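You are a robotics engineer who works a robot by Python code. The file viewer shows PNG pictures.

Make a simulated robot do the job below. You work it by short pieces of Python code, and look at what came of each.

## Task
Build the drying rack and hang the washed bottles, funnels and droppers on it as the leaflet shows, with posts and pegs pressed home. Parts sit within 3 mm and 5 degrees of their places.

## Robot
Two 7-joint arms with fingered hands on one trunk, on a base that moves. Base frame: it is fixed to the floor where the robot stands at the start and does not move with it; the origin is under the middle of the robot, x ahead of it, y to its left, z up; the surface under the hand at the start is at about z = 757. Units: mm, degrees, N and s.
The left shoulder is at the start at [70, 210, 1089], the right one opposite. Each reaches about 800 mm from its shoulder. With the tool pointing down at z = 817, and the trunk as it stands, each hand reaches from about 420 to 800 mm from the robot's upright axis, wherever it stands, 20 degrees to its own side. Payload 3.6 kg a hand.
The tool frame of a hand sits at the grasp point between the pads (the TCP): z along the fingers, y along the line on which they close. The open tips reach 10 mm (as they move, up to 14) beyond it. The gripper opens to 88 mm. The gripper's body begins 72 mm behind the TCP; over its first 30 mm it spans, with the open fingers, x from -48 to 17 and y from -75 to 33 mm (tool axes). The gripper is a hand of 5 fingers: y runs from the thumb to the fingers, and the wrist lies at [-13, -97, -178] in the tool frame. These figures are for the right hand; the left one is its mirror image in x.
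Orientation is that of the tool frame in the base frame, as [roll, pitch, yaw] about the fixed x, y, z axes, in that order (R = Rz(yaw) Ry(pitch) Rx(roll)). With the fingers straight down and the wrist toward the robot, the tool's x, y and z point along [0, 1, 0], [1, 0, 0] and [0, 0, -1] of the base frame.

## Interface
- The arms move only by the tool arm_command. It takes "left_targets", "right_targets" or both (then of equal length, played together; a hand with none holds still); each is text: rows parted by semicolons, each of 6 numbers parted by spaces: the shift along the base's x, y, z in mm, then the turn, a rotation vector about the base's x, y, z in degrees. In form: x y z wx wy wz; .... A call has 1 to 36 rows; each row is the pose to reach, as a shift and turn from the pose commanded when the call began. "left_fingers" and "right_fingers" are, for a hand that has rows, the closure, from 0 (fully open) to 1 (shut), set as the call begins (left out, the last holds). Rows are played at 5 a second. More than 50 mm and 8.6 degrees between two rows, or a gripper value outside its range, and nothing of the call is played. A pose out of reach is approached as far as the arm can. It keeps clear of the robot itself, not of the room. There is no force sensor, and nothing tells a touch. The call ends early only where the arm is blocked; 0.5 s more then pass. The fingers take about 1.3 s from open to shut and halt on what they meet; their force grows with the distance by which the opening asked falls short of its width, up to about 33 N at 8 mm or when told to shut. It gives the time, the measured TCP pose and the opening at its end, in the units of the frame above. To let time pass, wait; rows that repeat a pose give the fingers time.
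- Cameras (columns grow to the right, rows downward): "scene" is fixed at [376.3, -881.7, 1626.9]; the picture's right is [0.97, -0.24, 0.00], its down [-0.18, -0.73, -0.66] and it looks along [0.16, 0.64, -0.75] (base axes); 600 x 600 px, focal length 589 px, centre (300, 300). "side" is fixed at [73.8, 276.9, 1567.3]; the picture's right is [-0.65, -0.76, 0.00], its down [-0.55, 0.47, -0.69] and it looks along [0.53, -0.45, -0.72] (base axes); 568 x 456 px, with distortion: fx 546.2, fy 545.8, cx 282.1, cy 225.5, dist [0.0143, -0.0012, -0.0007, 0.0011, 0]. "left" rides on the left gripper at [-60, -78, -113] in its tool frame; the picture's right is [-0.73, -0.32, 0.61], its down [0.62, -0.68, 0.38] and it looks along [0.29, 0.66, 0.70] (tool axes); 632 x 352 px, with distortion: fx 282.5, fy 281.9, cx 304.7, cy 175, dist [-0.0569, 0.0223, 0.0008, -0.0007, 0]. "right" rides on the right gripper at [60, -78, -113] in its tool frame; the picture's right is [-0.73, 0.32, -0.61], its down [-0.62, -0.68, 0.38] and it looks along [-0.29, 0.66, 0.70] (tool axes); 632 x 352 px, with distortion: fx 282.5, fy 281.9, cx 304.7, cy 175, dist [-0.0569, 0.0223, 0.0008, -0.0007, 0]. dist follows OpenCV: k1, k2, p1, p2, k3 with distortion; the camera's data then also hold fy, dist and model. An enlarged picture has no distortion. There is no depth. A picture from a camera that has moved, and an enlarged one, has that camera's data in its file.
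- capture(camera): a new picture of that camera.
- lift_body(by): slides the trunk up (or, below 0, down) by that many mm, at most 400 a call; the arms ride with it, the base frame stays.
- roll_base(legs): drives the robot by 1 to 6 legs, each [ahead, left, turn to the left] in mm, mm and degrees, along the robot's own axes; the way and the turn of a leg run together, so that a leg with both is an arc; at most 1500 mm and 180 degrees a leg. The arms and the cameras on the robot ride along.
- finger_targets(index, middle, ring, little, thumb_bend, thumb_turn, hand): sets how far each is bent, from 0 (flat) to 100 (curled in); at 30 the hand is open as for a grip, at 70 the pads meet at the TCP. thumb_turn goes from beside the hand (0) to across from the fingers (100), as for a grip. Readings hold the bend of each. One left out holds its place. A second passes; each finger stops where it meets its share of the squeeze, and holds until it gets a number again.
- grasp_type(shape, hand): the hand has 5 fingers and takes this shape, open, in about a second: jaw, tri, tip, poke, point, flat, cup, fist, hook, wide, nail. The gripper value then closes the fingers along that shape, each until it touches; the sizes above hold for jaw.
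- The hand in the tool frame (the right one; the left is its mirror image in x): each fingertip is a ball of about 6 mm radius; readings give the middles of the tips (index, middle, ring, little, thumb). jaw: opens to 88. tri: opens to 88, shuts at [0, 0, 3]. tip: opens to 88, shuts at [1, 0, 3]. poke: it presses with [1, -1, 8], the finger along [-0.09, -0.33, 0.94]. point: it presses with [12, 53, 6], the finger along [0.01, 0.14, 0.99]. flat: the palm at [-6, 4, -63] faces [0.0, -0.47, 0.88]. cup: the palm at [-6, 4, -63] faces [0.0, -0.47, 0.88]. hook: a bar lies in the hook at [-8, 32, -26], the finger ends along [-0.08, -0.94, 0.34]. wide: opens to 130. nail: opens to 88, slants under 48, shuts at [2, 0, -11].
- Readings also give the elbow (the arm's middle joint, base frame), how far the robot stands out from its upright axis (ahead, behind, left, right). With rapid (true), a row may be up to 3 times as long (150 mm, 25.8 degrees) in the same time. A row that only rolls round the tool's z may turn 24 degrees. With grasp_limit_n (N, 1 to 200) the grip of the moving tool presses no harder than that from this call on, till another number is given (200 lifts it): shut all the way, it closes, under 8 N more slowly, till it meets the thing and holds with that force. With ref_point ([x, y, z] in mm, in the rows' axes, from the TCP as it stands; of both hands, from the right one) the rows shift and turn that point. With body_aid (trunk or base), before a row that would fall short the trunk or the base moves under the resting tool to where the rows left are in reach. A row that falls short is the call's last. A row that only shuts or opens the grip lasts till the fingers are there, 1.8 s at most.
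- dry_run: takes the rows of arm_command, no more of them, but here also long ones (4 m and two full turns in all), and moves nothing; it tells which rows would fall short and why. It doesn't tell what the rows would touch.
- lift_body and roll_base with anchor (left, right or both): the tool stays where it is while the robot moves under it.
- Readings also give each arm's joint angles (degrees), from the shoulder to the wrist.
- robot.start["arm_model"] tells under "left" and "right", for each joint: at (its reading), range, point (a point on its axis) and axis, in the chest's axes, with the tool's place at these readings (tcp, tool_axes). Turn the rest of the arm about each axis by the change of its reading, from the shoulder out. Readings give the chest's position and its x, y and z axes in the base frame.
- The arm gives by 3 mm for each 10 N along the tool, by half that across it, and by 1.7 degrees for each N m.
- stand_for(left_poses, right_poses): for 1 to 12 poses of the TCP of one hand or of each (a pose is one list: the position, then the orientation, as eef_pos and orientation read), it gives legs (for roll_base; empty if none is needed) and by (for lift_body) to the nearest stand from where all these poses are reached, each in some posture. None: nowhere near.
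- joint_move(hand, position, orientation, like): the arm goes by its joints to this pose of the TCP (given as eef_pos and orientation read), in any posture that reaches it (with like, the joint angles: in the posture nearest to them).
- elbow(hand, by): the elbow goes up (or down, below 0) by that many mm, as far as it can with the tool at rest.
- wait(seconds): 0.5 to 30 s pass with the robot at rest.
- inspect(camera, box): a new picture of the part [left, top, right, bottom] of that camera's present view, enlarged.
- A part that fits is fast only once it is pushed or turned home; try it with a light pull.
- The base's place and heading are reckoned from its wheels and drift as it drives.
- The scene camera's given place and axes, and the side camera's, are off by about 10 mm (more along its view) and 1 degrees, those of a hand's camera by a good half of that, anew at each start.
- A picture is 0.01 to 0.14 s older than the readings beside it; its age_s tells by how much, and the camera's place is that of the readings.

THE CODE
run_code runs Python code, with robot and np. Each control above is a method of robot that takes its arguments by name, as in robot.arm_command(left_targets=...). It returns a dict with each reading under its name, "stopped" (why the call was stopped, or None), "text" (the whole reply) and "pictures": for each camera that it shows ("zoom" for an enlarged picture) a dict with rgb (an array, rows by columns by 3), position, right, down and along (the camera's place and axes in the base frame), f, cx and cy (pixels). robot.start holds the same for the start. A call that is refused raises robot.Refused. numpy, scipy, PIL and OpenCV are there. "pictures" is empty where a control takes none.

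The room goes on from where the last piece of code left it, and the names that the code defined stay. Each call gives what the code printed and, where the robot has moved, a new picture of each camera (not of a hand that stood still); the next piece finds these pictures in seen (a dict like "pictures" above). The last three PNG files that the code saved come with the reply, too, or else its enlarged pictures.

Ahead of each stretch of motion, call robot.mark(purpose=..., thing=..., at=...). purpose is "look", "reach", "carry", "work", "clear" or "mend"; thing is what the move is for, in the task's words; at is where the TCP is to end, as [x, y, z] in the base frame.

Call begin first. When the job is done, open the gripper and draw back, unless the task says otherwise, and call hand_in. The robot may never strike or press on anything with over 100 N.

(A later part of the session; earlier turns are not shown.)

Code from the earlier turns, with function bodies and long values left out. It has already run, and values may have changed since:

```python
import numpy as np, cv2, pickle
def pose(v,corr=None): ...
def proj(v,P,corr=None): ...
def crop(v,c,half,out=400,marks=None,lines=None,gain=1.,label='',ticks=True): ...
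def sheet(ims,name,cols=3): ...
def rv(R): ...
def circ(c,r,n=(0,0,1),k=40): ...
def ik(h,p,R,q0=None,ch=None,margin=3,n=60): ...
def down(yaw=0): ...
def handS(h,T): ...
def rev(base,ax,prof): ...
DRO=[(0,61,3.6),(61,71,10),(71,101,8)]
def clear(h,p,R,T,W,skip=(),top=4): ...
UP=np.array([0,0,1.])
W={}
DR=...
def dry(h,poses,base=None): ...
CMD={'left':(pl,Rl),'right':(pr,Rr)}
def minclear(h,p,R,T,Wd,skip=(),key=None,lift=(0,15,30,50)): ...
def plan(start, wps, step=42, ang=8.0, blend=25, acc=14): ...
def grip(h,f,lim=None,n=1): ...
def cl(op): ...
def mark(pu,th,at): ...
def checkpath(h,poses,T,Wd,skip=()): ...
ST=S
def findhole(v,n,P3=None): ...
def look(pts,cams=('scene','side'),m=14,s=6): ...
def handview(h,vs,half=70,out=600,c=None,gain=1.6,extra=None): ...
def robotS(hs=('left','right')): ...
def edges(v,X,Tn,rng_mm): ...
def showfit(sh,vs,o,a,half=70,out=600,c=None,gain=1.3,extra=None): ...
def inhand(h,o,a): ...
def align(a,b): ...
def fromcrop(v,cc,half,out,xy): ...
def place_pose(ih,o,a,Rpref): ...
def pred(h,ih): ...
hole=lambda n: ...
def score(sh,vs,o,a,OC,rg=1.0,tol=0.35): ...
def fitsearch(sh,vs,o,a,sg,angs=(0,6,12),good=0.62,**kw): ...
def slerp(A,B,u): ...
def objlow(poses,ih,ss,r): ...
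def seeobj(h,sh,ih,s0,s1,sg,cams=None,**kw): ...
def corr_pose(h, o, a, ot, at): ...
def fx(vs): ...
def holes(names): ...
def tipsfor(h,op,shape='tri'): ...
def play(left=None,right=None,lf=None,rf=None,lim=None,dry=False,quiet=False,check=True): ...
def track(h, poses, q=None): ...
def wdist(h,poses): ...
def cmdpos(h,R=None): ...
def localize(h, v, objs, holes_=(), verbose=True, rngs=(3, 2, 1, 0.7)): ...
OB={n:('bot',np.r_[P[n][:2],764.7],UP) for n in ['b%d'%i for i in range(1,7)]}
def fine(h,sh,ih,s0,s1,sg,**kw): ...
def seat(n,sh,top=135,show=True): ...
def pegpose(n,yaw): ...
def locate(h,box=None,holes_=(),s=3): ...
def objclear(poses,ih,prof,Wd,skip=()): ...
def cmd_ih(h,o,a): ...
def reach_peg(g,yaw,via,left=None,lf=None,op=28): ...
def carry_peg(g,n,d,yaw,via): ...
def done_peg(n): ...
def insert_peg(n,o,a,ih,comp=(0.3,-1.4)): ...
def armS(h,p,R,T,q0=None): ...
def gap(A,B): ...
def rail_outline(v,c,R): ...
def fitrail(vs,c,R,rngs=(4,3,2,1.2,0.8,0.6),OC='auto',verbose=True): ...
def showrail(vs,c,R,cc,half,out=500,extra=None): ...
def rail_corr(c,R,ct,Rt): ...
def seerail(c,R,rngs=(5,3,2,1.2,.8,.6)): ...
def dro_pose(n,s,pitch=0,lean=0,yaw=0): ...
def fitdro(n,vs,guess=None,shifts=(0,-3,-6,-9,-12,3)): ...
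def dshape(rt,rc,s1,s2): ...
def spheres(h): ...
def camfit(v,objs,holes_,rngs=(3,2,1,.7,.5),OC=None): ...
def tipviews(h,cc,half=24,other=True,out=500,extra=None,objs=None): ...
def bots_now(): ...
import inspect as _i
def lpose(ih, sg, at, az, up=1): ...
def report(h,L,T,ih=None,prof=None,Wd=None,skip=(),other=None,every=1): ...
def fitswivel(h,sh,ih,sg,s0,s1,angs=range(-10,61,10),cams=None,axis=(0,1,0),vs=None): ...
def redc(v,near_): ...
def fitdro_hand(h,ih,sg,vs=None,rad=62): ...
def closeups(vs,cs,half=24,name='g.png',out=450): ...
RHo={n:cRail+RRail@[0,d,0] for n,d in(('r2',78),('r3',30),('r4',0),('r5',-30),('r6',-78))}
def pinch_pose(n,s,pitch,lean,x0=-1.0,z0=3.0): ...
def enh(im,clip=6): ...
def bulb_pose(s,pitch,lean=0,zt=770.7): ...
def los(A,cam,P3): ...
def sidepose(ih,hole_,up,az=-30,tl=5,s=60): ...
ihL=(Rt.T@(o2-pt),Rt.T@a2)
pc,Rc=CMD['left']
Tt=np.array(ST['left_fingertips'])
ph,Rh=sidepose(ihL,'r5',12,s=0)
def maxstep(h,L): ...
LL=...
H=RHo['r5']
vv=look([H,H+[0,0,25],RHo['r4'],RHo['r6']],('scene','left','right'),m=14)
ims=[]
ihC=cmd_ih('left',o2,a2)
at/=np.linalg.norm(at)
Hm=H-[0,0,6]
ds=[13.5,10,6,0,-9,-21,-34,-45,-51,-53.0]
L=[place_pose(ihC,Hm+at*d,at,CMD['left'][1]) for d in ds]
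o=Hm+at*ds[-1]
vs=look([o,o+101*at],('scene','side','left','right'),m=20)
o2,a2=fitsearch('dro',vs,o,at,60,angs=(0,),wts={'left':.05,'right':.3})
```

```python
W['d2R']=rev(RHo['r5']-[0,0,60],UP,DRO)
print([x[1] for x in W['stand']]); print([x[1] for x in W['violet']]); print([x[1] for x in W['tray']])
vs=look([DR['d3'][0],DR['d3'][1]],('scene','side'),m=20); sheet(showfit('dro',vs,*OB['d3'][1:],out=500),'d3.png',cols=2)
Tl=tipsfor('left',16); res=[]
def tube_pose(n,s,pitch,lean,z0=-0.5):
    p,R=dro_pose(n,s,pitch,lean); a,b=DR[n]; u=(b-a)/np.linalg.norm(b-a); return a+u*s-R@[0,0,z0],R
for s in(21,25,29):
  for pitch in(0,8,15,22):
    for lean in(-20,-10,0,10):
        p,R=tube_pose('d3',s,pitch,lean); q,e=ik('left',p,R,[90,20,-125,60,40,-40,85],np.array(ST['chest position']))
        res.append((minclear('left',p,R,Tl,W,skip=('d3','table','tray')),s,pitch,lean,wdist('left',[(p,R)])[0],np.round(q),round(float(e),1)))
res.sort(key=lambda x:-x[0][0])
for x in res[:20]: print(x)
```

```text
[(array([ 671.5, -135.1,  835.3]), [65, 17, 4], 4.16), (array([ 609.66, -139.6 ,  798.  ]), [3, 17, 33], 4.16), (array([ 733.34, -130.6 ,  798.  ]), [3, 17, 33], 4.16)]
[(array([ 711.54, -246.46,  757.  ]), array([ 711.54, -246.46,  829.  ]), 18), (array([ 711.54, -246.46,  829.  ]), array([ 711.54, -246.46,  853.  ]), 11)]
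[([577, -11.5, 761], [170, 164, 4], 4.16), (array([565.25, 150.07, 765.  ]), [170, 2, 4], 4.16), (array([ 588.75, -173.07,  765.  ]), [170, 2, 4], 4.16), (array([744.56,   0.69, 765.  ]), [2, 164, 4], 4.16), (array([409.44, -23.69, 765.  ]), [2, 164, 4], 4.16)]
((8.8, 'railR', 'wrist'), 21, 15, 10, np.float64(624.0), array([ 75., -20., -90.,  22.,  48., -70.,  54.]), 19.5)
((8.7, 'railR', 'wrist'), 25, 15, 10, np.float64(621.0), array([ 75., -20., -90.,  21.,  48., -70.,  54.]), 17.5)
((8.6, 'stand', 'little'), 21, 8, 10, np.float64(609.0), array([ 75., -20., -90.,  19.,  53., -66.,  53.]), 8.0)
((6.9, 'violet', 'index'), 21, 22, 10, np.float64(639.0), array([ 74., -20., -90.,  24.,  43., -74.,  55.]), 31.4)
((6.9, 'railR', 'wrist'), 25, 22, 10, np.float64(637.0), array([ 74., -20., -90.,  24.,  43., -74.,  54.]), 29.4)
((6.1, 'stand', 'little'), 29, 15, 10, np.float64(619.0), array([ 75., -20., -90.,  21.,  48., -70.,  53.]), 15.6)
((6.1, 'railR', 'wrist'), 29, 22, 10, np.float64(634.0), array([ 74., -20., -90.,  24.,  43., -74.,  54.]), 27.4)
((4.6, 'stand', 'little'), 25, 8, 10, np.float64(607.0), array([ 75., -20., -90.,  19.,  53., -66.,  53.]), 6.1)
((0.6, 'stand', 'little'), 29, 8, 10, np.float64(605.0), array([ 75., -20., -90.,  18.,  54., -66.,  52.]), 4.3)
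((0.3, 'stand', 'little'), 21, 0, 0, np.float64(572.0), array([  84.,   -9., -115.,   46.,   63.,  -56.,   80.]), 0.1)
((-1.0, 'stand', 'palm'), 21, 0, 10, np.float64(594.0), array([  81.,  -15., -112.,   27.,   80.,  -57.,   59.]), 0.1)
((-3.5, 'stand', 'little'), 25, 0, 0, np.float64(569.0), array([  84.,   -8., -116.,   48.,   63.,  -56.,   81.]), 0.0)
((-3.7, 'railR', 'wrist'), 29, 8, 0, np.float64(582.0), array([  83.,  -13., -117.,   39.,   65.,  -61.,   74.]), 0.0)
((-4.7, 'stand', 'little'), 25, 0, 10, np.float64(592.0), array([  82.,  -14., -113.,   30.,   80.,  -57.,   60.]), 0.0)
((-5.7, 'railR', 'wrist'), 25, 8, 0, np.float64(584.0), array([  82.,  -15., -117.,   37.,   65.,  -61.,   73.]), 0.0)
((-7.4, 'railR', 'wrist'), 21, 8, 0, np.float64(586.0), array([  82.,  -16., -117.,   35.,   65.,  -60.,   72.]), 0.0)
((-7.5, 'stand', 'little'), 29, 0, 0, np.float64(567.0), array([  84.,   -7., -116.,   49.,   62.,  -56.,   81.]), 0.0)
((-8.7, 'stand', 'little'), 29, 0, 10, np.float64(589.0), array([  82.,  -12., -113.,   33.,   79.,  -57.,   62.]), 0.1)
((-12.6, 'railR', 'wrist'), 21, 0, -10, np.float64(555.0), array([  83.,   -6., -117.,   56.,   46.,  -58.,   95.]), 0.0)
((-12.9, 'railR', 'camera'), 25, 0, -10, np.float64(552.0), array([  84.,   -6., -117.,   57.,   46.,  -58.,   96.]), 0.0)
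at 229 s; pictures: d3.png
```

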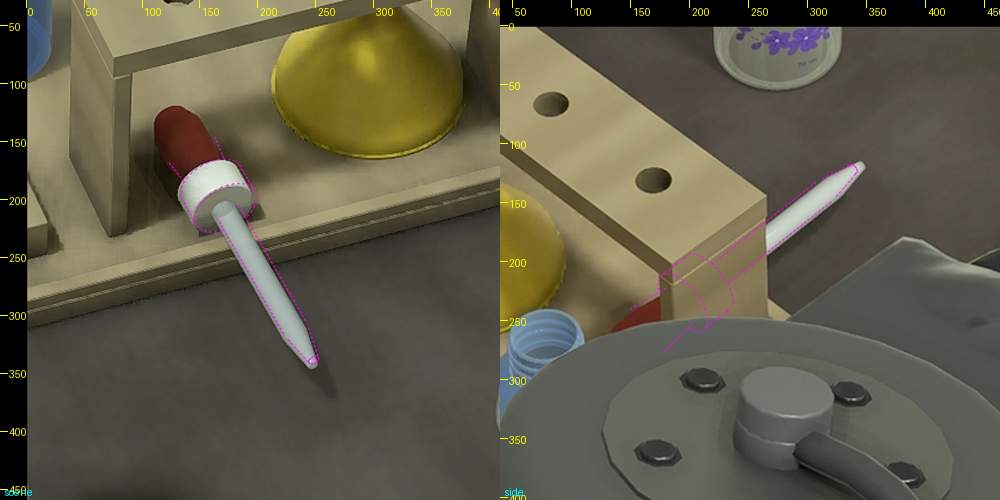

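```python
ch=np.array(ST['chest position']); H4=RHo['r4']
for yaw in(-13,-28,-43,-58):
  for z in(927,1002):
    p=np.array([H4[0],H4[1],z]); R=down(yaw)
    q,e=ik('left',p,R,[110,-5,-120,70,40,-60,85],ch)
    t=dry('left',[(ph+[0,0,20],Rh),(np.array([500,-300,1030.]),R),(p,R)])['text'].split('\n')[0]
    print(yaw,z,np.round(q),round(float(e),1),wdist('left',[(p,R)]),clear('left',p,R,tipsfor('left',22),W)[:2],t[:150])
Tr16=tipsfor('right',16); res=[]
for s in(24,30,36):
  for pitch in(0,8,15):
    for lean in(-10,0,10):
        p,R=tube_pose('d3',s,pitch,lean); q,e=ik('right',p,R,[100,20,-110,70,60,-50,85],ch)
        res.append((minclear('right',p,R,Tr16,W,skip=('d3','table','tray')),s,pitch,lean,wdist('right',[(p,R)])[0],np.round(q),round(float(e),1)))
res.sort(key=lambda x:-x[0][0])
for x in res[:14]: print(x)
```

```text
-13 927 [ 91. -20. -90.  63.  55. -78.  74.] 3.6 [543.] [(4.4, 'd1R', 'ring'), (10.6, 'railR', 'indextip')] every row is in reach
-13 1002 [103. -20. -90.  61.  68. -78.  72.] 5.2 [549.] [(48.3, 'd2R', 'indextip'), (48.7, 'd1R', 'middletip')] every row is in reach
-28 927 [ 102.  -18. -105.   65.   75.  -58.   65.] 0.0 [534.] [(5.9, 'd1R', 'ring'), (8.2, 'd2R', 'indextip')] every row is in reach
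-28 1002 [ 110.  -18. -100.   63.   83.  -63.   59.] 0.0 [540.] [(46.7, 'd2R', 'indextip'), (49.8, 'd1R', 'thumbtip')] every row is in reach
-43 927 [ 103.  -15. -106.   66.   83.  -49.   47.] 0.0 [532.] [(3.9, 'd2R', 'indextip'), (7.2, 'd1R', 'ring')] every row is in reach
-43 1002 [ 109.  -15. -100.   63.   90.  -56.   41.] 0.0 [539.] [(45.5, 'd2R', 'indextip'), (48.2, 'd1R', 'thumbtip')] every row is in reach
-58 927 [ 102.  -14. -106.   63.   96.  -43.   22.] 0.0 [539.] [(-1.5, 'd2R', 'index'), (5.5, 'd1R', 'thumb')] every row is in reach
-58 1002 [ 108.  -13. -100.   61.  101.  -51.   18.] 0.0 [545.] [(44.8, 'd2R', 'indextip'), (46.9, 'd1R', 'thumbtip')] every row is in reach
((14.9, 'violet', 'little'), 30, 0, 10, np.float64(546.0), array([  87.,   13., -114.,   60.,   78.,  -48.,   52.]), 0.0)
((13.5, 'stand', 'palm'), 36, 0, 10, np.float64(547.0), array([  87.,   12., -114.,   60.,   78.,  -48.,   52.]), 0.0)
((11.7, 'violet', 'little'), 24, 0, 10, np.float64(545.0), array([  87.,   14., -114.,   61.,   78.,  -47.,   51.]), 0.0)
((9.0, 'railR', 'wrist'), 36, 8, 10, np.float64(544.0), array([  86.,   16., -111.,   61.,   83.,  -43.,   48.]), 0.0)
((8.4, 'railR', 'wrist'), 30, 8, 10, np.float64(544.0), array([  86.,   17., -111.,   61.,   83.,  -43.,   48.]), 0.0)
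((6.6, 'violet', 'little'), 24, 8, 10, np.float64(544.0), array([  86.,   18., -111.,   62.,   83.,  -42.,   47.]), 0.0)
((4.5, 'railR', 'wrist'), 36, 15, 10, np.float64(545.0), array([  84.,   19., -109.,   61.,   89.,  -39.,   43.]), 0.1)
((4.0, 'violet', 'palm'), 30, 15, 10, np.float64(544.0), array([  84.,   20., -109.,   61.,   89.,  -38.,   42.]), 0.1)
((2.7, 'violet', 'palm'), 24, 15, 10, np.float64(544.0), array([  84.,   20., -109.,   61.,   90.,  -38.,   41.]), 0.1)
((-0.5, 'railR', 'wrist'), 36, 0, 0, np.float64(520.0), array([  89.,   16., -118.,   71.,   59.,  -43.,   72.]), 0.0)
((-3.8, 'railR', 'wrist'), 30, 0, 0, np.float64(519.0), array([  89.,   17., -118.,   72.,   59.,  -43.,   72.]), 0.0)
((-6.7, 'railR', 'wrist'), 24, 0, 0, np.float64(518.0), array([  89.,   18., -118.,   72.,   59.,  -42.,   71.]), 0.0)
((-14.5, 'railR', 'wrist'), 36, 8, 0, np.float64(518.0), array([  88.,   20., -116.,   72.,   61.,  -36.,   71.]), 0.1)
((-16.4, 'PA', 'wrist'), 30, 8, 0, np.float64(517.0), array([  88.,   20., -116.,   72.,   62.,  -36.,   71.]), 0.1)
at 229 s; pictures: scene, side
```

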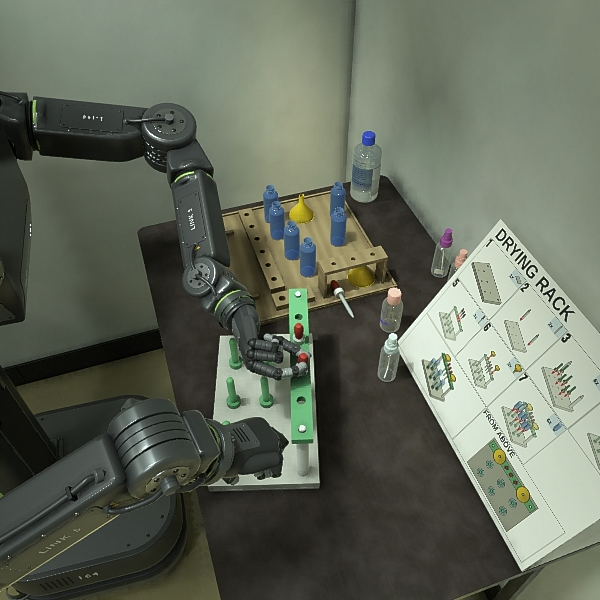

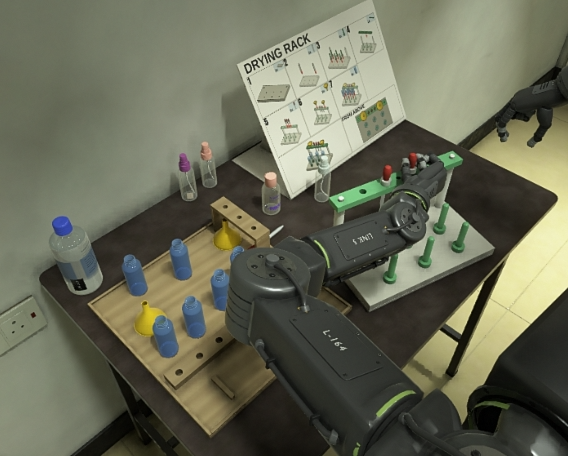

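```python
vs=look([DR['d3'][0],DR['d3'][1]],('scene','side'),m=20); fitdro('d3',vs,shifts=(0,-1.5))
p3,R3=tube_pose('d3',30,0,12); print(p3,clear('right',p3,R3,Tr16,W,skip=('d3',))[:4])
HO3=np.array([540,-110,930.]); LW=(HO3+[0,75,105],down(-15))
pc,Rc=CMD['left']
LL=[(pc,Rc)]*2+plan(CMD['left'],[(pc+[-12,6,50],Rc,22),(np.array([505,-230,1030.]),slerp(Rc,LW[1],0.45)),LW],ang=7.8)
pr,Rr=CMD['right']
LR=[CMD['right']]*7+plan(CMD['right'],[(np.array([480,-430,1020.]),slerp(Rr,R3,0.4)),(np.array([625,-225,960.]),R3),(p3+[0,-4,110],R3,35,15),(p3+[0,0,20],R3,28)])
n=max(len(LL),len(LR)); LL2=LL+[LL[-1]]*(n-len(LL)); LR2=LR+[LR[-1]]*(n-len(LR))
def both(LL,LR,Tl,Tr,ihl=None,ihr=None,prof=None,Wd=None,every=1,skipl=(),skipr=()):
    Wd=Wd or W; n=max(len(LL),len(LR)); LL=LL+[LL[-1]]*(n-len(LL)); LR=LR+[LR[-1]]*(n-len(LR)); QL=track('left',LL); QR=track('right',LR)
    for i in range(n):
        if i%every and i!=n-1: continue
        A,ea=armS('left',*LL[i],Tl,QL[i][:7]); B,eb=armS('right',*LR[i],Tr,QR[i][:7])
        s='%2d L%s %s R%s %s gap %s elbL y%d'%(i,LL[i][0].round(0),checkpath('left',[LL[i]],Tl,Wd,skipl)[0],LR[i][0].round(0),checkpath('right',[LR[i]],Tr,Wd,skipr)[0],gap(A,B),ea[1])
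        if ihl is not None: s+=' objL %s'%(objclear([LL[i]],ihl,prof,Wd,skipl)[:2],)
        if ihr is not None: s+=' objR %s'%(objclear([LR[i]],ihr,prof,Wd,skipr)[:2],)
        print(s)
    print('steps',maxstep('left',LL),maxstep('right',LR),'ik',QL[:,7].max().round(1),QR[:,7].max().round(1),'wd',wdist('left',LL).min(),wdist('right',LR).min())
    return play(left=LL,right=LR,dry=True)
both(LL,LR,tipsfor('left',24),Tr16)
```

```text
d3 tip [ 646.88 -221.78  774.39] end [ 634.82 -121.51  775.54] score 0.69
[ 643.19 -192.    774.25] [(4.3, 'table', 'indextip'), (6.2, 'tray', 'indextip'), (13.2, 'violet', 'little'), (20.2, 'stand', 'palm')]
 0 L[ 499. -408.  931.] (2.2, 'd2R', 'indextip') R[ 395. -565.  965.] (79.6, 'railR', 'indextip') gap 121.8 elbL y41
 1 L[ 499. -408.  931.] (2.2, 'd2R', 'indextip') R[ 395. -565.  965.] (79.6, 'railR', 'indextip') gap 121.8 elbL y41
 2 L[ 497. -406.  940.] (2.0, 'd2R', 'indextip') R[ 395. -565.  965.] (79.6, 'railR', 'indextip') gap 120.1 elbL y43
 3 L[ 492. -404.  960.] (3.7, 'd2R', 'indextip') R[ 395. -565.  965.] (79.6, 'railR', 'indextip') gap 117.3 elbL y46
 4 L[ 489. -398.  976.] (16.2, 'd2R', 'indextip') R[ 395. -565.  965.] (79.6, 'railR', 'indextip') gap 120.1 elbL y52
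 5 L[ 489. -384.  986.] (25.8, 'd2R', 'indextip') R[ 395. -565.  965.] (79.6, 'railR', 'indextip') gap 131.9 elbL y60
 6 L[ 491. -361.  992.] (35.9, 'd1R', 'thumbtip') R[ 395. -565.  965.] (79.6, 'railR', 'indextip') gap 152.5 elbL y75
 7 L[ 494. -338.  999.] (42.3, 'd1R', 'indextip') R[ 400. -557.  968.] (75.3, 'railR', 'indextip') gap 165.3 elbL y90
 8 L[ 496. -315. 1006.] (50.3, 'd1R', 'indextip') R[ 412. -538.  976.] (69.5, 'railR', 'indextip') gap 166.4 elbL y104
 9 L[ 499. -291. 1012.] (64.2, 'd1R', 'indextip') R[ 431. -508.  988.] (69.4, 'PB', 'middletip') gap 156.8 elbL y119
10 L[ 501. -268. 1019.] (82.6, 'd1R', 'indextip') R[ 452. -474. 1002.] (68.3, 'd2R', 'indextip') gap 145.3 elbL y133
11 L[ 503. -245. 1026.] (99, '', '') R[ 474. -440. 1015.] (58.4, 'd2R', 'indextip') gap 135.7 elbL y147
12 L[ 506. -222. 1030.] (99, '', '') R[ 496. -407. 1013.] (54.9, 'd2R', 'middletip') gap 114.3 elbL y161
13 L[ 510. -200. 1031.] (99, '', '') R[ 520. -374. 1004.] (46.9, 'd1R', 'indextip') gap 89.6 elbL y173
14 L[ 514. -179. 1031.] (99, '', '') R[ 543. -340.  994.] (40.5, 'd1R', 'thumbtip') gap 67.4 elbL y186
15 L[ 518. -157. 1032.] (99, '', '') R[ 567. -307.  984.] (56.2, 'd1R', 'thumbtip') gap 48.8 elbL y198
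16 L[ 522. -136. 1032.] (99, '', '') R[ 591. -274.  974.] (68.2, 'PA', 'thumbtip') gap 35.5 elbL y210
17 L[ 526. -114. 1033.] (99, '', '') R[ 614. -240.  964.] (70.3, 'railR', 'thumbtip') gap 28.5 elbL y221
18 L[ 530.  -92. 1034.] (99, '', '') R[ 629. -219.  944.] (72.9, 'railR', 'thumbtip') gap 29.4 elbL y232
19 L[ 534.  -71. 1034.] (99, '', '') R[ 636. -207.  912.] (70.5, 'violet', 'middle') gap 40.6 elbL y241
20 L[ 537.  -52. 1035.] (99, '', '') R[ 643. -197.  882.] (43.1, 'stand', 'indextip') gap 57.1 elbL y248
21 L[ 539.  -40. 1035.] (99, '', '') R[ 643. -195.  854.] (26.8, 'stand', 'indextip') gap 76.0 elbL y253
22 L[ 540.  -35. 1035.] (99, '', '') R[ 643. -193.  826.] (22.9, 'stand', 'index') gap 92.8 elbL y254
23 L[ 540.  -35. 1035.] (99, '', '') R[ 643. -192.  803.] (15.3, 'd3', 'indextip') gap 106.8 elbL y254
24 L[ 540.  -35. 1035.] (99, '', '') R[ 643. -192.  794.] (8.2, 'd3', 'indextip') gap 110.8 elbL y254
steps (np.float64(24.4), np.float64(7.81)) (np.float64(42.0), np.float64(1.92)) ik 0.1 0.2 wd 345.0 357.0
25 rows; ['every row is in reach']
at 229 s; pictures: scene, side, 1427_zoom.png, 1428_zoom.png
```

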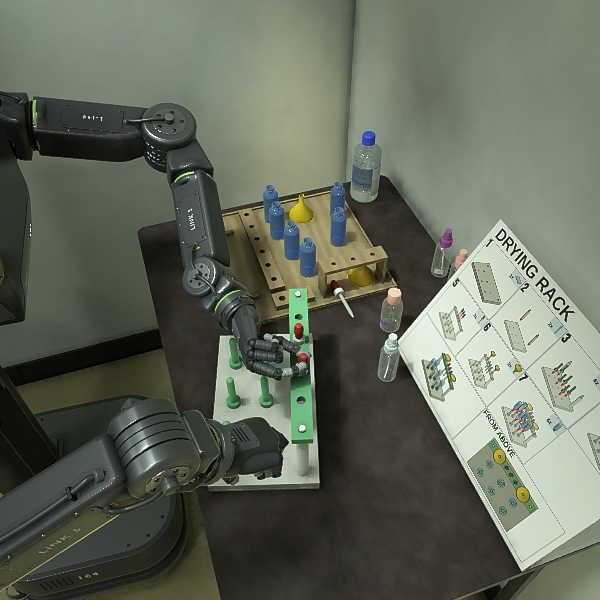

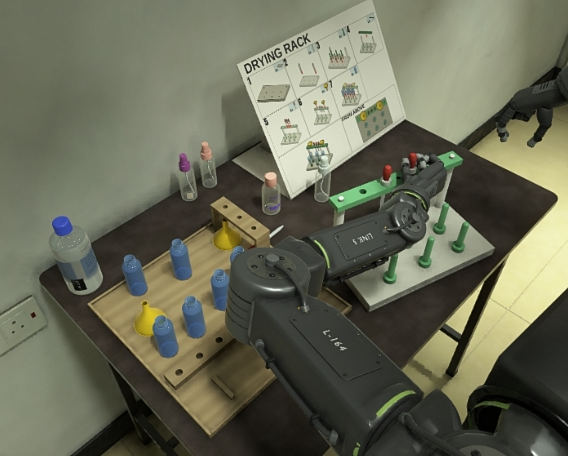

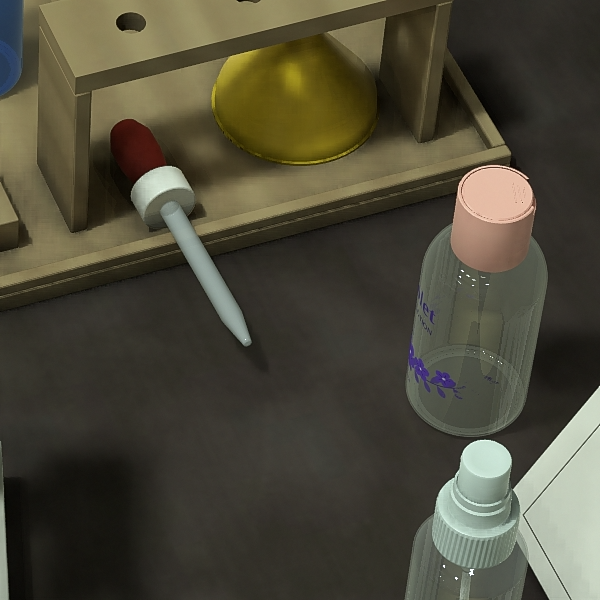

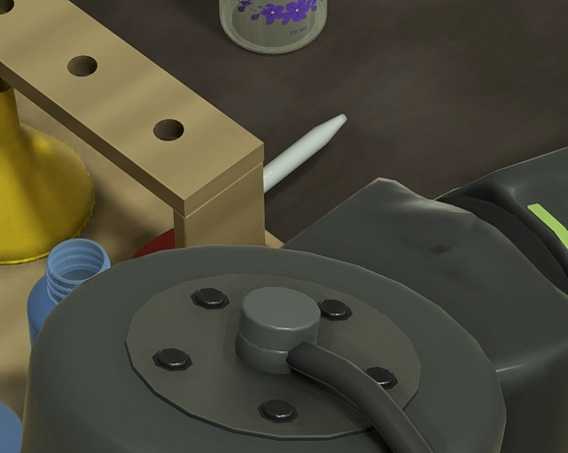

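```python
LR=[CMD['right']]*3+LR
mark('reach','dropper',p3)
play(left=LL,right=LR,lf=cl(29),rf=cl(17))
print(ST['right_fingertips'])
H=RHo['r5']; vs=look([H-[0,0,60],H+[0,0,41]],m=16)
o,a=fitsearch('dro',vs,H-[0,0,60],UP,60,angs=(0,)); print('d2 collar-hole',o+60*a-H); OB['d2R']=('dro',o,a)
ims=showfit('dro',vs,o,a,out=450)
o,a=OB['d3'][1:]; cc=o+a*30
vs,pt,Rt,im2=tipviews('right',cc,half=30,out=450,other=False,extra=lambda v:[proj(v,np.array([DR['d3'][0],DR['d3'][1]]))])
print(pt,CMD['right'][0],rv(Rt@CMD['right'][1].T))
sheet(ims+im2,'fit.png')
```

```text
t=237.1 stopped: None []
  left [ 539.2  -35.5 1034.1] [180.   -0.2  75. ] err [-0.8 -0.5 -0.9] [ 0.19 -0.05 -0.  ] open 30.1 q [114, 41, -98, 108, 79, -69, 56] elb [301, 256, 1198]
  right [ 644.5 -192.   794.7] [-167.8   -0.6   96.6] err [1.31 0.   0.45] [-0.07  0.19 -0.26] open 16.2 q [91, 13, -116, 62, 84, -50, 49] elb [372, -388, 1092]
[[6.7, 15.4, 4.6], [-7.2, 13.8, 2.7], [-21.5, -6.4, -46.6], [-30.3, -6.6, -50.6], [0.1, -15.0, 3.4]]
fit o [ 497.19 -406.87  846.28] a [0.0158, -0.0208, 0.9997] tilt 1.50 sd [0.12 0.19 0.11 0.1  0.18] {'scene': (75, 0.87), 'side': (83, 0.86)}
 score 0.53
d2 collar-hole [ 1.23  0.96 -0.07]
loc [ 0.37 -1.1   0.27 -0.37  0.13  0.12] n 147 inl 0.97 true-cmd [ 1.68 -1.1   0.72]
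[ 644.87 -193.1   794.97] [ 643.19 -192.    794.25] [-0.45  0.32 -0.13]
at 237 s; pictures: scene, right, left, side, fit.png
```

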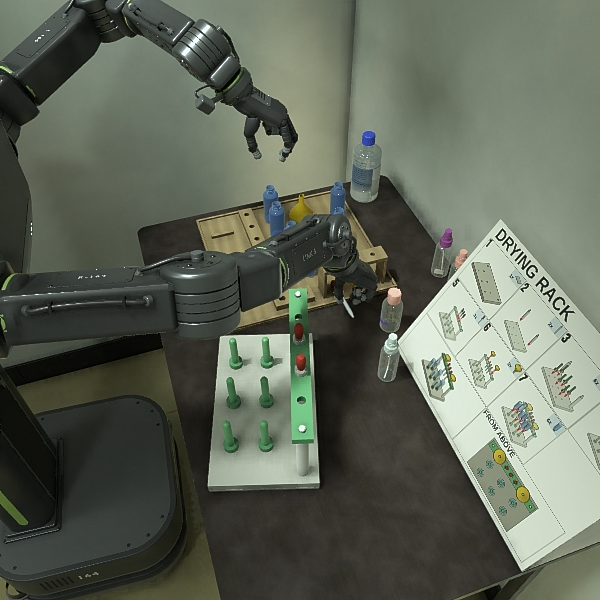

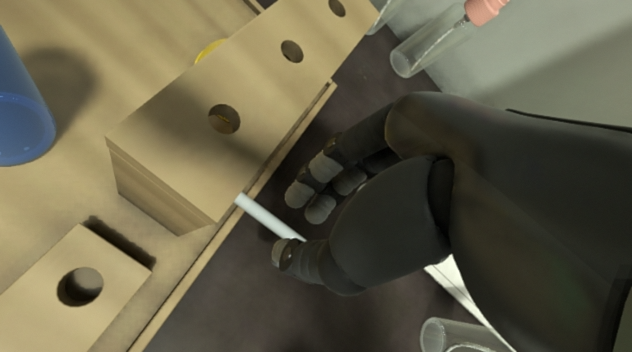

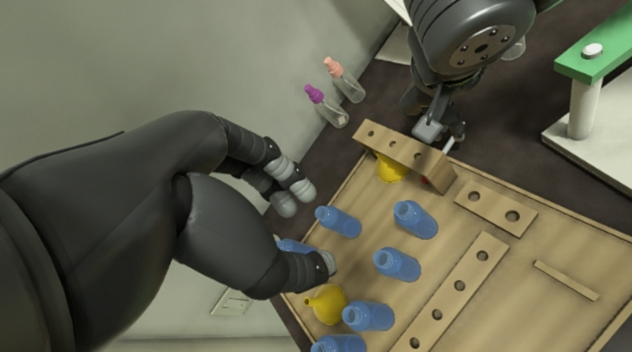

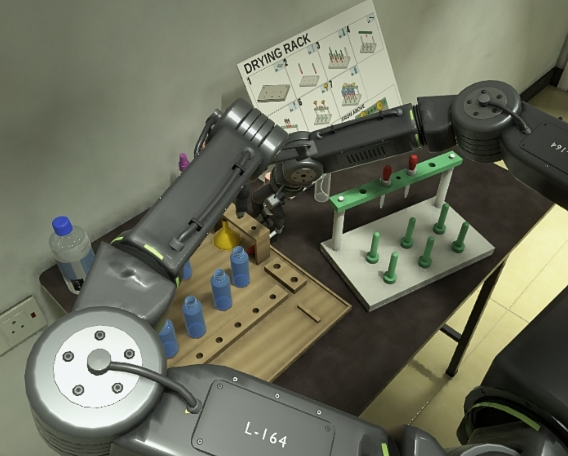

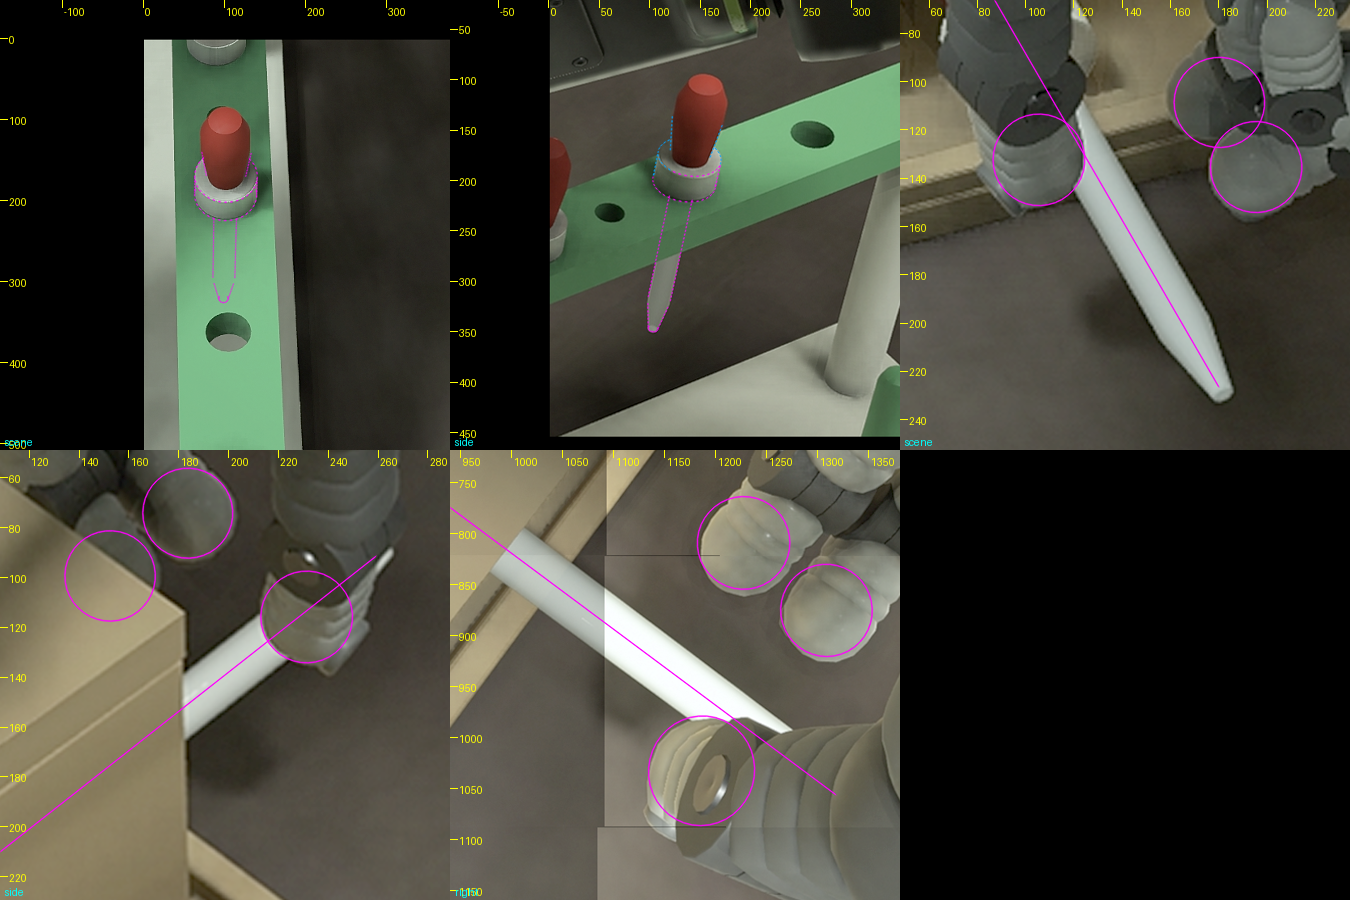

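```python
pn=p3-[1.6,-1.0,0.7]
mark('reach','dropper',pn)
play(right=[(pn+[0.3,0,12],R3),(pn+[0,0,5],R3),(pn+[0,0,1],R3),(pn,R3)])
grip('right',1.0,lim=2.5)
print(ST['right_fingertips'],ST['right_bend'])
vs,pt,Rt,im2=tipviews('right',cc,half=30,out=450,other=False,extra=lambda v:[proj(v,np.array([DR['d3'][0],DR['d3'][1]]))])
v3=look([o,o+101*a],('scene','side'),m=16); v3['right']=vs['right']
o2,a2=fitsearch('dro',v3,o,a,30,angs=(0,),wts={'right':.3}); print(o2,o2+101*a2)
ihR=(Rt.T@(o2-pt),Rt.T@a2); print(ihR,ihR[0]+30*ihR[1])
sheet(im2+showfit('dro',v3,o2,a2,out=450),'fit.png',cols=3)
```

```text
t=238.2 stopped: None []
  right [ 643.2 -192.   775.1] [-167.8   -0.6   96.6] err [ 1.61 -1.    1.55] [-0.07  0.19 -0.26] open 16.2 q [89, 12, -116, 60, 83, -48, 50] elb [375, -385, 1081]
t=239.5 stopped: None []
  right [ 643.1 -192.1  775. ] [-167.8   -0.6   96.6] err [ 1.51 -1.1   1.45] [-0.07  0.19 -0.26] open 0.9 q [89, 12, -116, 60, 83, -48, 50] elb [375, -385, 1081]
[[6.8, 6.6, 4.3], [-7.1, 6.3, 4.2], [-21.1, -6.7, -48.9], [-31.5, -7.4, -53.8], [0.3, -7.8, 3.7]] [69.0, 69.0, 97.0, 98.0, 69.0, 100.0]
loc [ 1.13 -0.14 -0.61  0.01  0.04  0.01] n 105 inl 0.93 true-cmd [ 2.64 -1.24  0.85]
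fit o [ 649.07 -221.63  774.89] a [-0.2288, 0.9733, 0.02] tilt 88.85 sd [0.1  0.11 0.18 0.13 0.25] {'scene': (80, 0.96), 'side': (38, 0.89), 'right': (50, 0.82)}
 score 0.56
[ 649.07 -221.63  774.89] [ 625.96 -123.33  776.91]
(array([-29.74,   1.23,  -1.1 ]), array([ 0.99, -0.11,  0.02])) [ 0.06 -2.22 -0.64]
at 239 s; pictures: scene, right, side, fit.png
```

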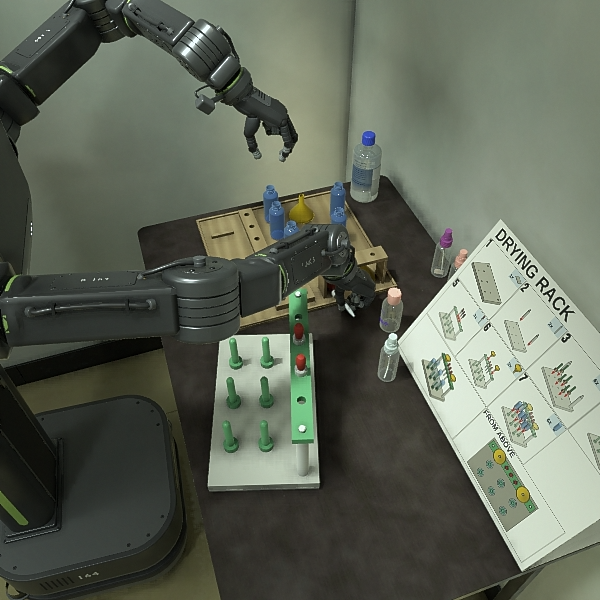

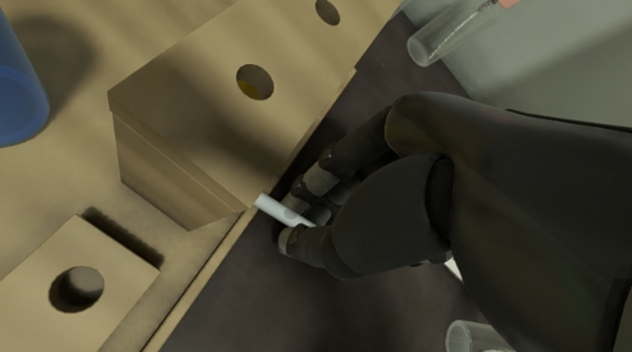

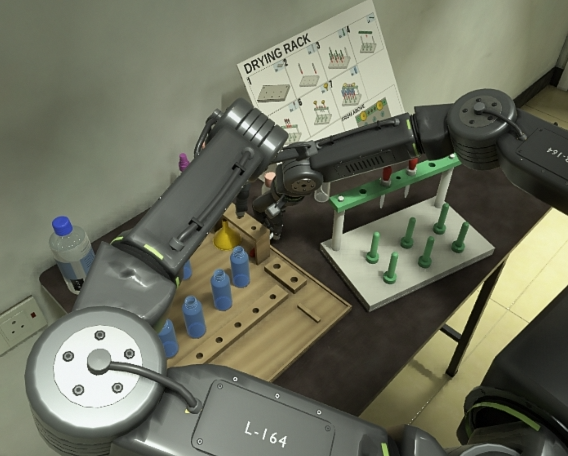

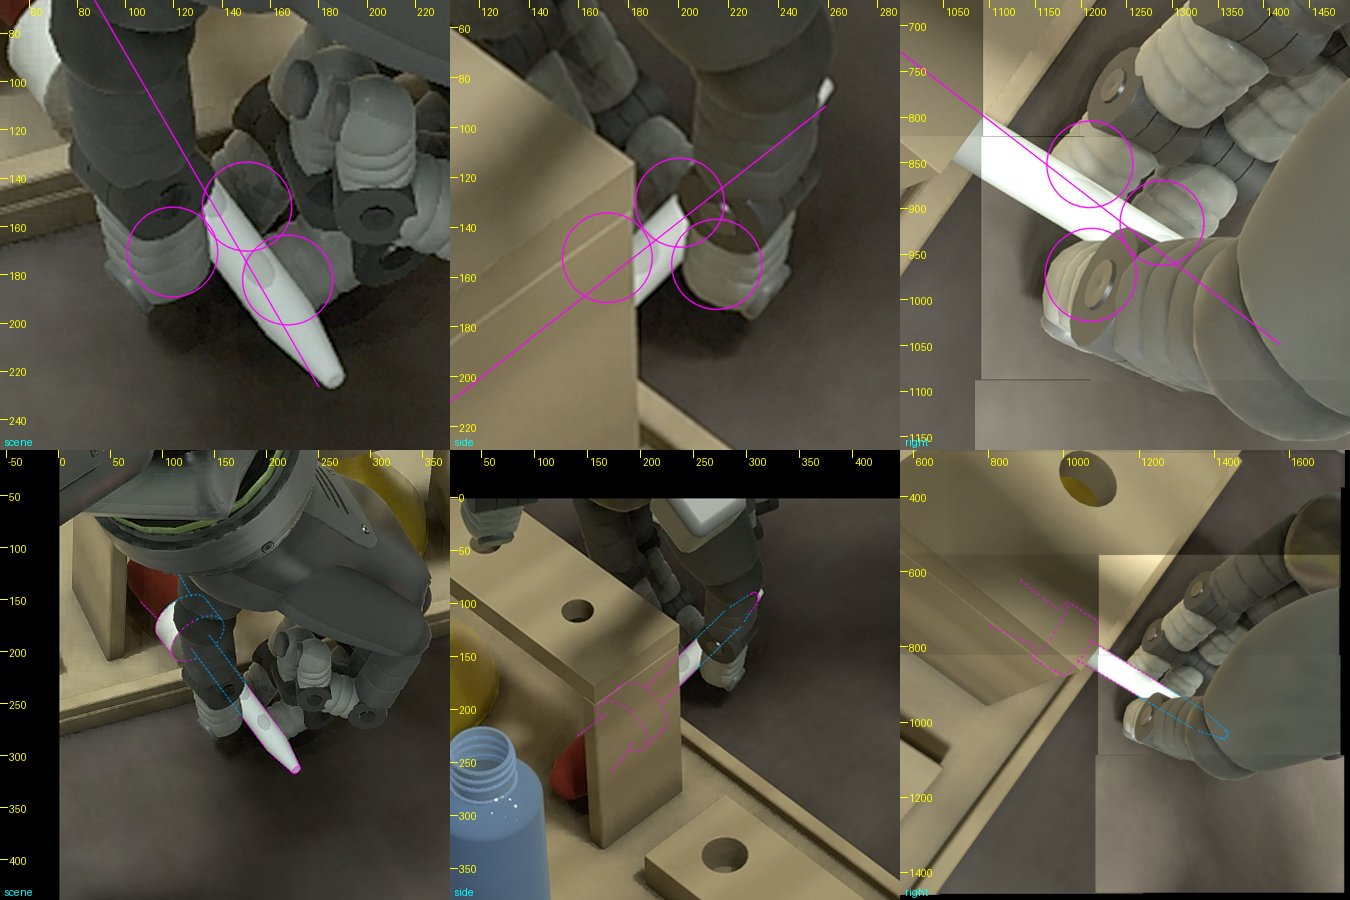

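```python
OB.pop('d3',None); W.pop('d3',None)
pc,Rc=CMD['right']; Tr=np.array(ST['right_fingertips']); ihC=cmd_ih('right',o2,a2)
ihU=(np.array([-29.8,0.5,-1.0]),np.array([0.996,-0.08,0.02]))
pH,RH=lpose(ihU,30,HO3,58)
LR=plan(CMD['right'],[(pc+[1,-3,12],Rc,12,5),(pc+[4,-46,32],Rc,24,8),(pc+[0,-46,90],slerp(Rc,RH,0.03),36),(np.array([600,-170,930.]),slerp(Rc,RH,0.45)),(pH,RH)],ang=7.8)
hov=(HO3+[0,0,71+24],down(-15))
LL=plan(CMD['left'],[hov]); LL=[CMD['left']]*(len(LR)-len(LL)+1)+LL
both(LL,LR,tipsfor('left',30),Tr,ihr=ihC,prof=DRO)
for i in range(len(LR)-6,len(LL)):
    l=LR[min(i,len(LR)-1)]; print(i,checkpath('left',[LL[i]],tipsfor('left',30),{'dro':rev(l[0]+l[1]@ihU[0],l[1]@ihU[1],DRO)})[0])
print(track('right',LR)[-1])
```

```text
0 L[ 540.  -35. 1035.] (99, '', '') R[ 642. -193.  782.] (10.5, 'tray', 'indextip') gap 114.2 elbL y255 objR (6.5, 'tray')
 1 L[ 540.  -35. 1035.] (99, '', '') R[ 643. -204.  790.] (12.8, 'violet', 'palm') gap 122.3 elbL y255 objR (7.5, 'stand')
 2 L[ 540.  -35. 1035.] (99, '', '') R[ 645. -225.  800.] (10.1, 'violet', 'middle') gap 132.1 elbL y255 objR (8.1, 'stand')
 3 L[ 540.  -35. 1035.] (99, '', '') R[ 645. -237.  817.] (10.3, 'violet', 'middle') gap 133.5 elbL y255 objR (14.3, 'stand')
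 4 L[ 540.  -35. 1035.] (99, '', '') R[ 642. -237.  849.] (23.1, 'violet', 'middle') gap 121.8 elbL y255 objR (15.2, 'stand')
 5 L[ 540.  -35. 1035.] (99, '', '') R[ 637. -230.  870.] (41.0, 'violet', 'middle') gap 116.6 elbL y255 objR (34.2, 'stand')
 6 L[ 540.  -35. 1035.] (99, '', '') R[ 630. -218.  882.] (56.1, 'violet', 'middle') gap 114.2 elbL y255 objR (49.6, 'stand')
 7 L[ 540.  -35. 1035.] (99, '', '') R[ 623. -207.  894.] (59.9, 'railR', 'thumb') gap 113.9 elbL y255 objR (60.2, 'stand')
 8 L[ 540.  -35. 1035.] (99, '', '') R[ 616. -195.  905.] (58.0, 'railR', 'little') gap 115.0 elbL y255 objR (67.7, 'railR')
 9 L[ 540.  -35. 1035.] (99, '', '') R[ 608. -183.  917.] (52.1, 'railR', 'little') gap 117.0 elbL y255 objR (66.0, 'railR')
10 L[ 540.  -35. 1035.] (99, '', '') R[ 601. -172.  927.] (49.6, 'railR', 'little') gap 120.2 elbL y255 objR (67.9, 'railR')
11 L[ 540.  -35. 1035.] (99, '', '') R[ 593. -163.  930.] (45.1, 'railR', 'littletip') gap 123.3 elbL y255 objR (71.0, 'railR')
12 L[ 540.  -35. 1035.] (99, '', '') R[ 585. -155.  930.] (34.9, 'railR', 'palm') gap 123.9 elbL y255 objR (70.9, 'stand')
13 L[ 540.  -35. 1035.] (99, '', '') R[ 578. -147.  930.] (24.3, 'railR', 'palm') gap 125.8 elbL y255 objR (70.4, 'stand')
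14 L[ 540.  -35. 1035.] (99, '', '') R[ 570. -139.  930.] (19.0, 'railR', 'palm') gap 119.7 elbL y255 objR (71.9, 'stand')
15 L[ 540.  -35. 1035.] (99, '', '') R[ 562. -131.  930.] (17.6, 'railR', 'palm') gap 113.7 elbL y255 objR (74.5, 'stand')
16 L[ 540.  -43. 1034.] (99, '', '') R[ 554. -123.  930.] (25.5, 'railR', 'palm') gap 103.1 elbL y249 objR (72.8, 'b4')
17 L[ 540.  -61. 1032.] (99, '', '') R[ 548. -117.  930.] (36.7, 'railR', 'palm') gap 88.8 elbL y236 objR (70.3, 'b4')
18 L[ 540.  -86. 1028.] (99, '', '') R[ 543. -112.  930.] (43.6, 'railR', 'palm') gap 77.2 elbL y216 objR (69.6, 'b4')
19 L[ 540. -103. 1026.] (99, '', '') R[ 542. -111.  930.] (45.7, 'h1', 'wrist') gap 73.9 elbL y202 objR (69.5, 'b4')
20 L[ 540. -110. 1025.] (99, '', '') R[ 542. -111.  930.] (45.7, 'h1', 'wrist') gap 72.9 elbL y196 objR (69.5, 'b4')
steps (np.float64(25.5), np.float64(0.0)) (np.float64(32.5), np.float64(7.53)) ik 0.1 0.1 wd 404.0 366.0
21 rows; ['every row is in reach']
14 (62.5, 'dro', 'indextip')
15 (58.9, 'dro', 'indextip')
16 (50.0, 'dro', 'indextip')
17 (34.5, 'dro', 'indextip')
18 (19.9, 'dro', 'indextip')
19 (17.6, 'dro', 'indextip')
20 (18.3, 'dro', 'thumbtip')
[ 40.12  31.88 -68.78 115.36 -31.68 -51.98 172.     0.  ]
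at 239 s; pictures: scene, side
```

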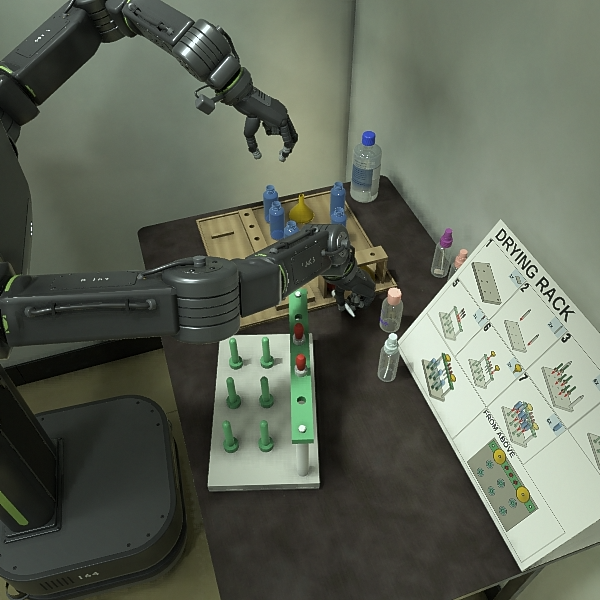

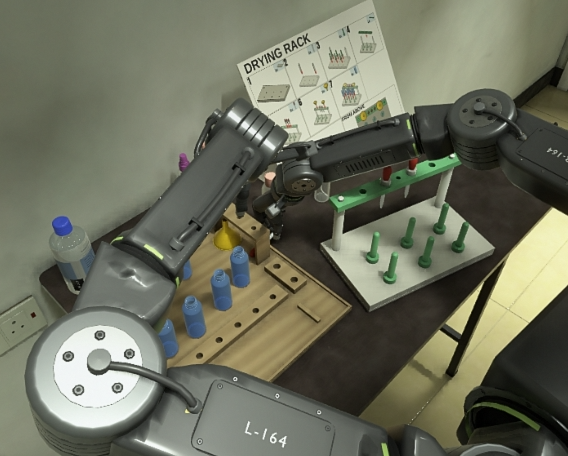

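```python
def armclear(h,L,T,Wd=None):
    Wd=Wd or W; Q=track(h,L); best=(99,)
    nh=len(handS(h,T)[0])
    for i,(p,R) in enumerate(L):
        A,_=armS(h,p,R,T,Q[i][:7]); A=A[nh:]
        for n,prims in Wd.items():
            for fn,args in prims:
                d=float((fn(A[:,:3],*args)-A[:,3]).min())
                if d<best[0]: best=(round(d,1),n,i)
    return best
HO3=np.array([540,-105,938.])
pH,RH=lpose(ihU,30,HO3,62)
LR=plan(CMD['right'],[(pc+[1,-3,12],Rc,12,5),(pc+[2,-46,32],Rc,24,8),(pc+[0,-46,90],slerp(Rc,RH,0.03),36),(np.array([605,-160,942.]),slerp(Rc,RH,0.45)),(pH,RH)],ang=7.8)
hov=(HO3+[0,0,71+24],down(-15))
LL=plan(CMD['left'],[hov]); LL=[CMD['left']]*(len(LR)-len(LL)+1)+LL
ac=armclear('right',LR,Tr); hc=checkpath('right',LR[8:],Tr,W); print(ac,hc,objclear(LR,ihC,DRO,W),maxstep('right',LR),track('right',LR)[-1])
if ac[0]>20 and hc[0][0]>20:
    mark('carry','dropper',pH)
    play(left=LL,right=LR)
    print(ST['right_fingertips'],ST['right_bend'])
    vs,o2,a2=fitdro_hand('right',ihU,30)
    print(o2,a2,cmd_ih('right',o2,a2))
    sheet(showfit('dro',vs,o2,a2,out=500),'fit.png')
```

```text
(36.6, 'PA', 0) ((27.0, 'railR', 'palm'), 7) (6.4, 'tray', 0) (np.float64(32.2), np.float64(7.44)) [ 42.59  33.29 -69.44 115.41 -28.61 -47.84 172.     0.  ]
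t=244.9 stopped: None []
  left [ 540.3 -105.7 1035.3] [180.   -0.2  75. ] err [ 0.3 -0.7  2.3] [ 0.19 -0.05 -0.  ] open 30.1 q [117, 28, -102, 102, 80, -68, 64] elb [327, 199, 1220]
  right [ 541.8 -105.3  939. ] [-76.9 -84.9 -41.1] err [-0.06  0.23  1.22] [ 0.18  0.33 -0.04] open 0.0 q [34, 29, -58, 116, -25, -45, 159] elb [237, -472, 872]
[[7.1, 3.5, 3.1], [-7.1, 4.4, 2.5], [-21.7, -5.2, -50.1], [-30.7, -5.8, -55.5], [1.1, -4.5, 2.7]] [71.0, 71.0, 98.0, 99.0, 72.0, 100.0]
Traceback (most recent call last):
  File "code124", line 21, in <module>
    vs,o2,a2=fitdro_hand('right',ihU,30)
             ~~~~~~~~~~~^^^^^^^^^^^^^^^^
  File "code84", line 6, in fitdro_hand
    pts={k:redc(vs[k],proj(vs[k],g+a0*(86-sg))) for k in('scene','side')}
           ~~~~^^^^^^^^^^^^^^^^^^^^^^^^^^^^^^^^
  File "code83", line 6, in redc
    return cen[min(c)[1]]
               ~~~^^^
ValueError: min() iterable argument is empty
at 245 s; pictures: scene, right, left, side, 1486_zoom.png, 1487_zoom.png, 1488_zoom.png
```

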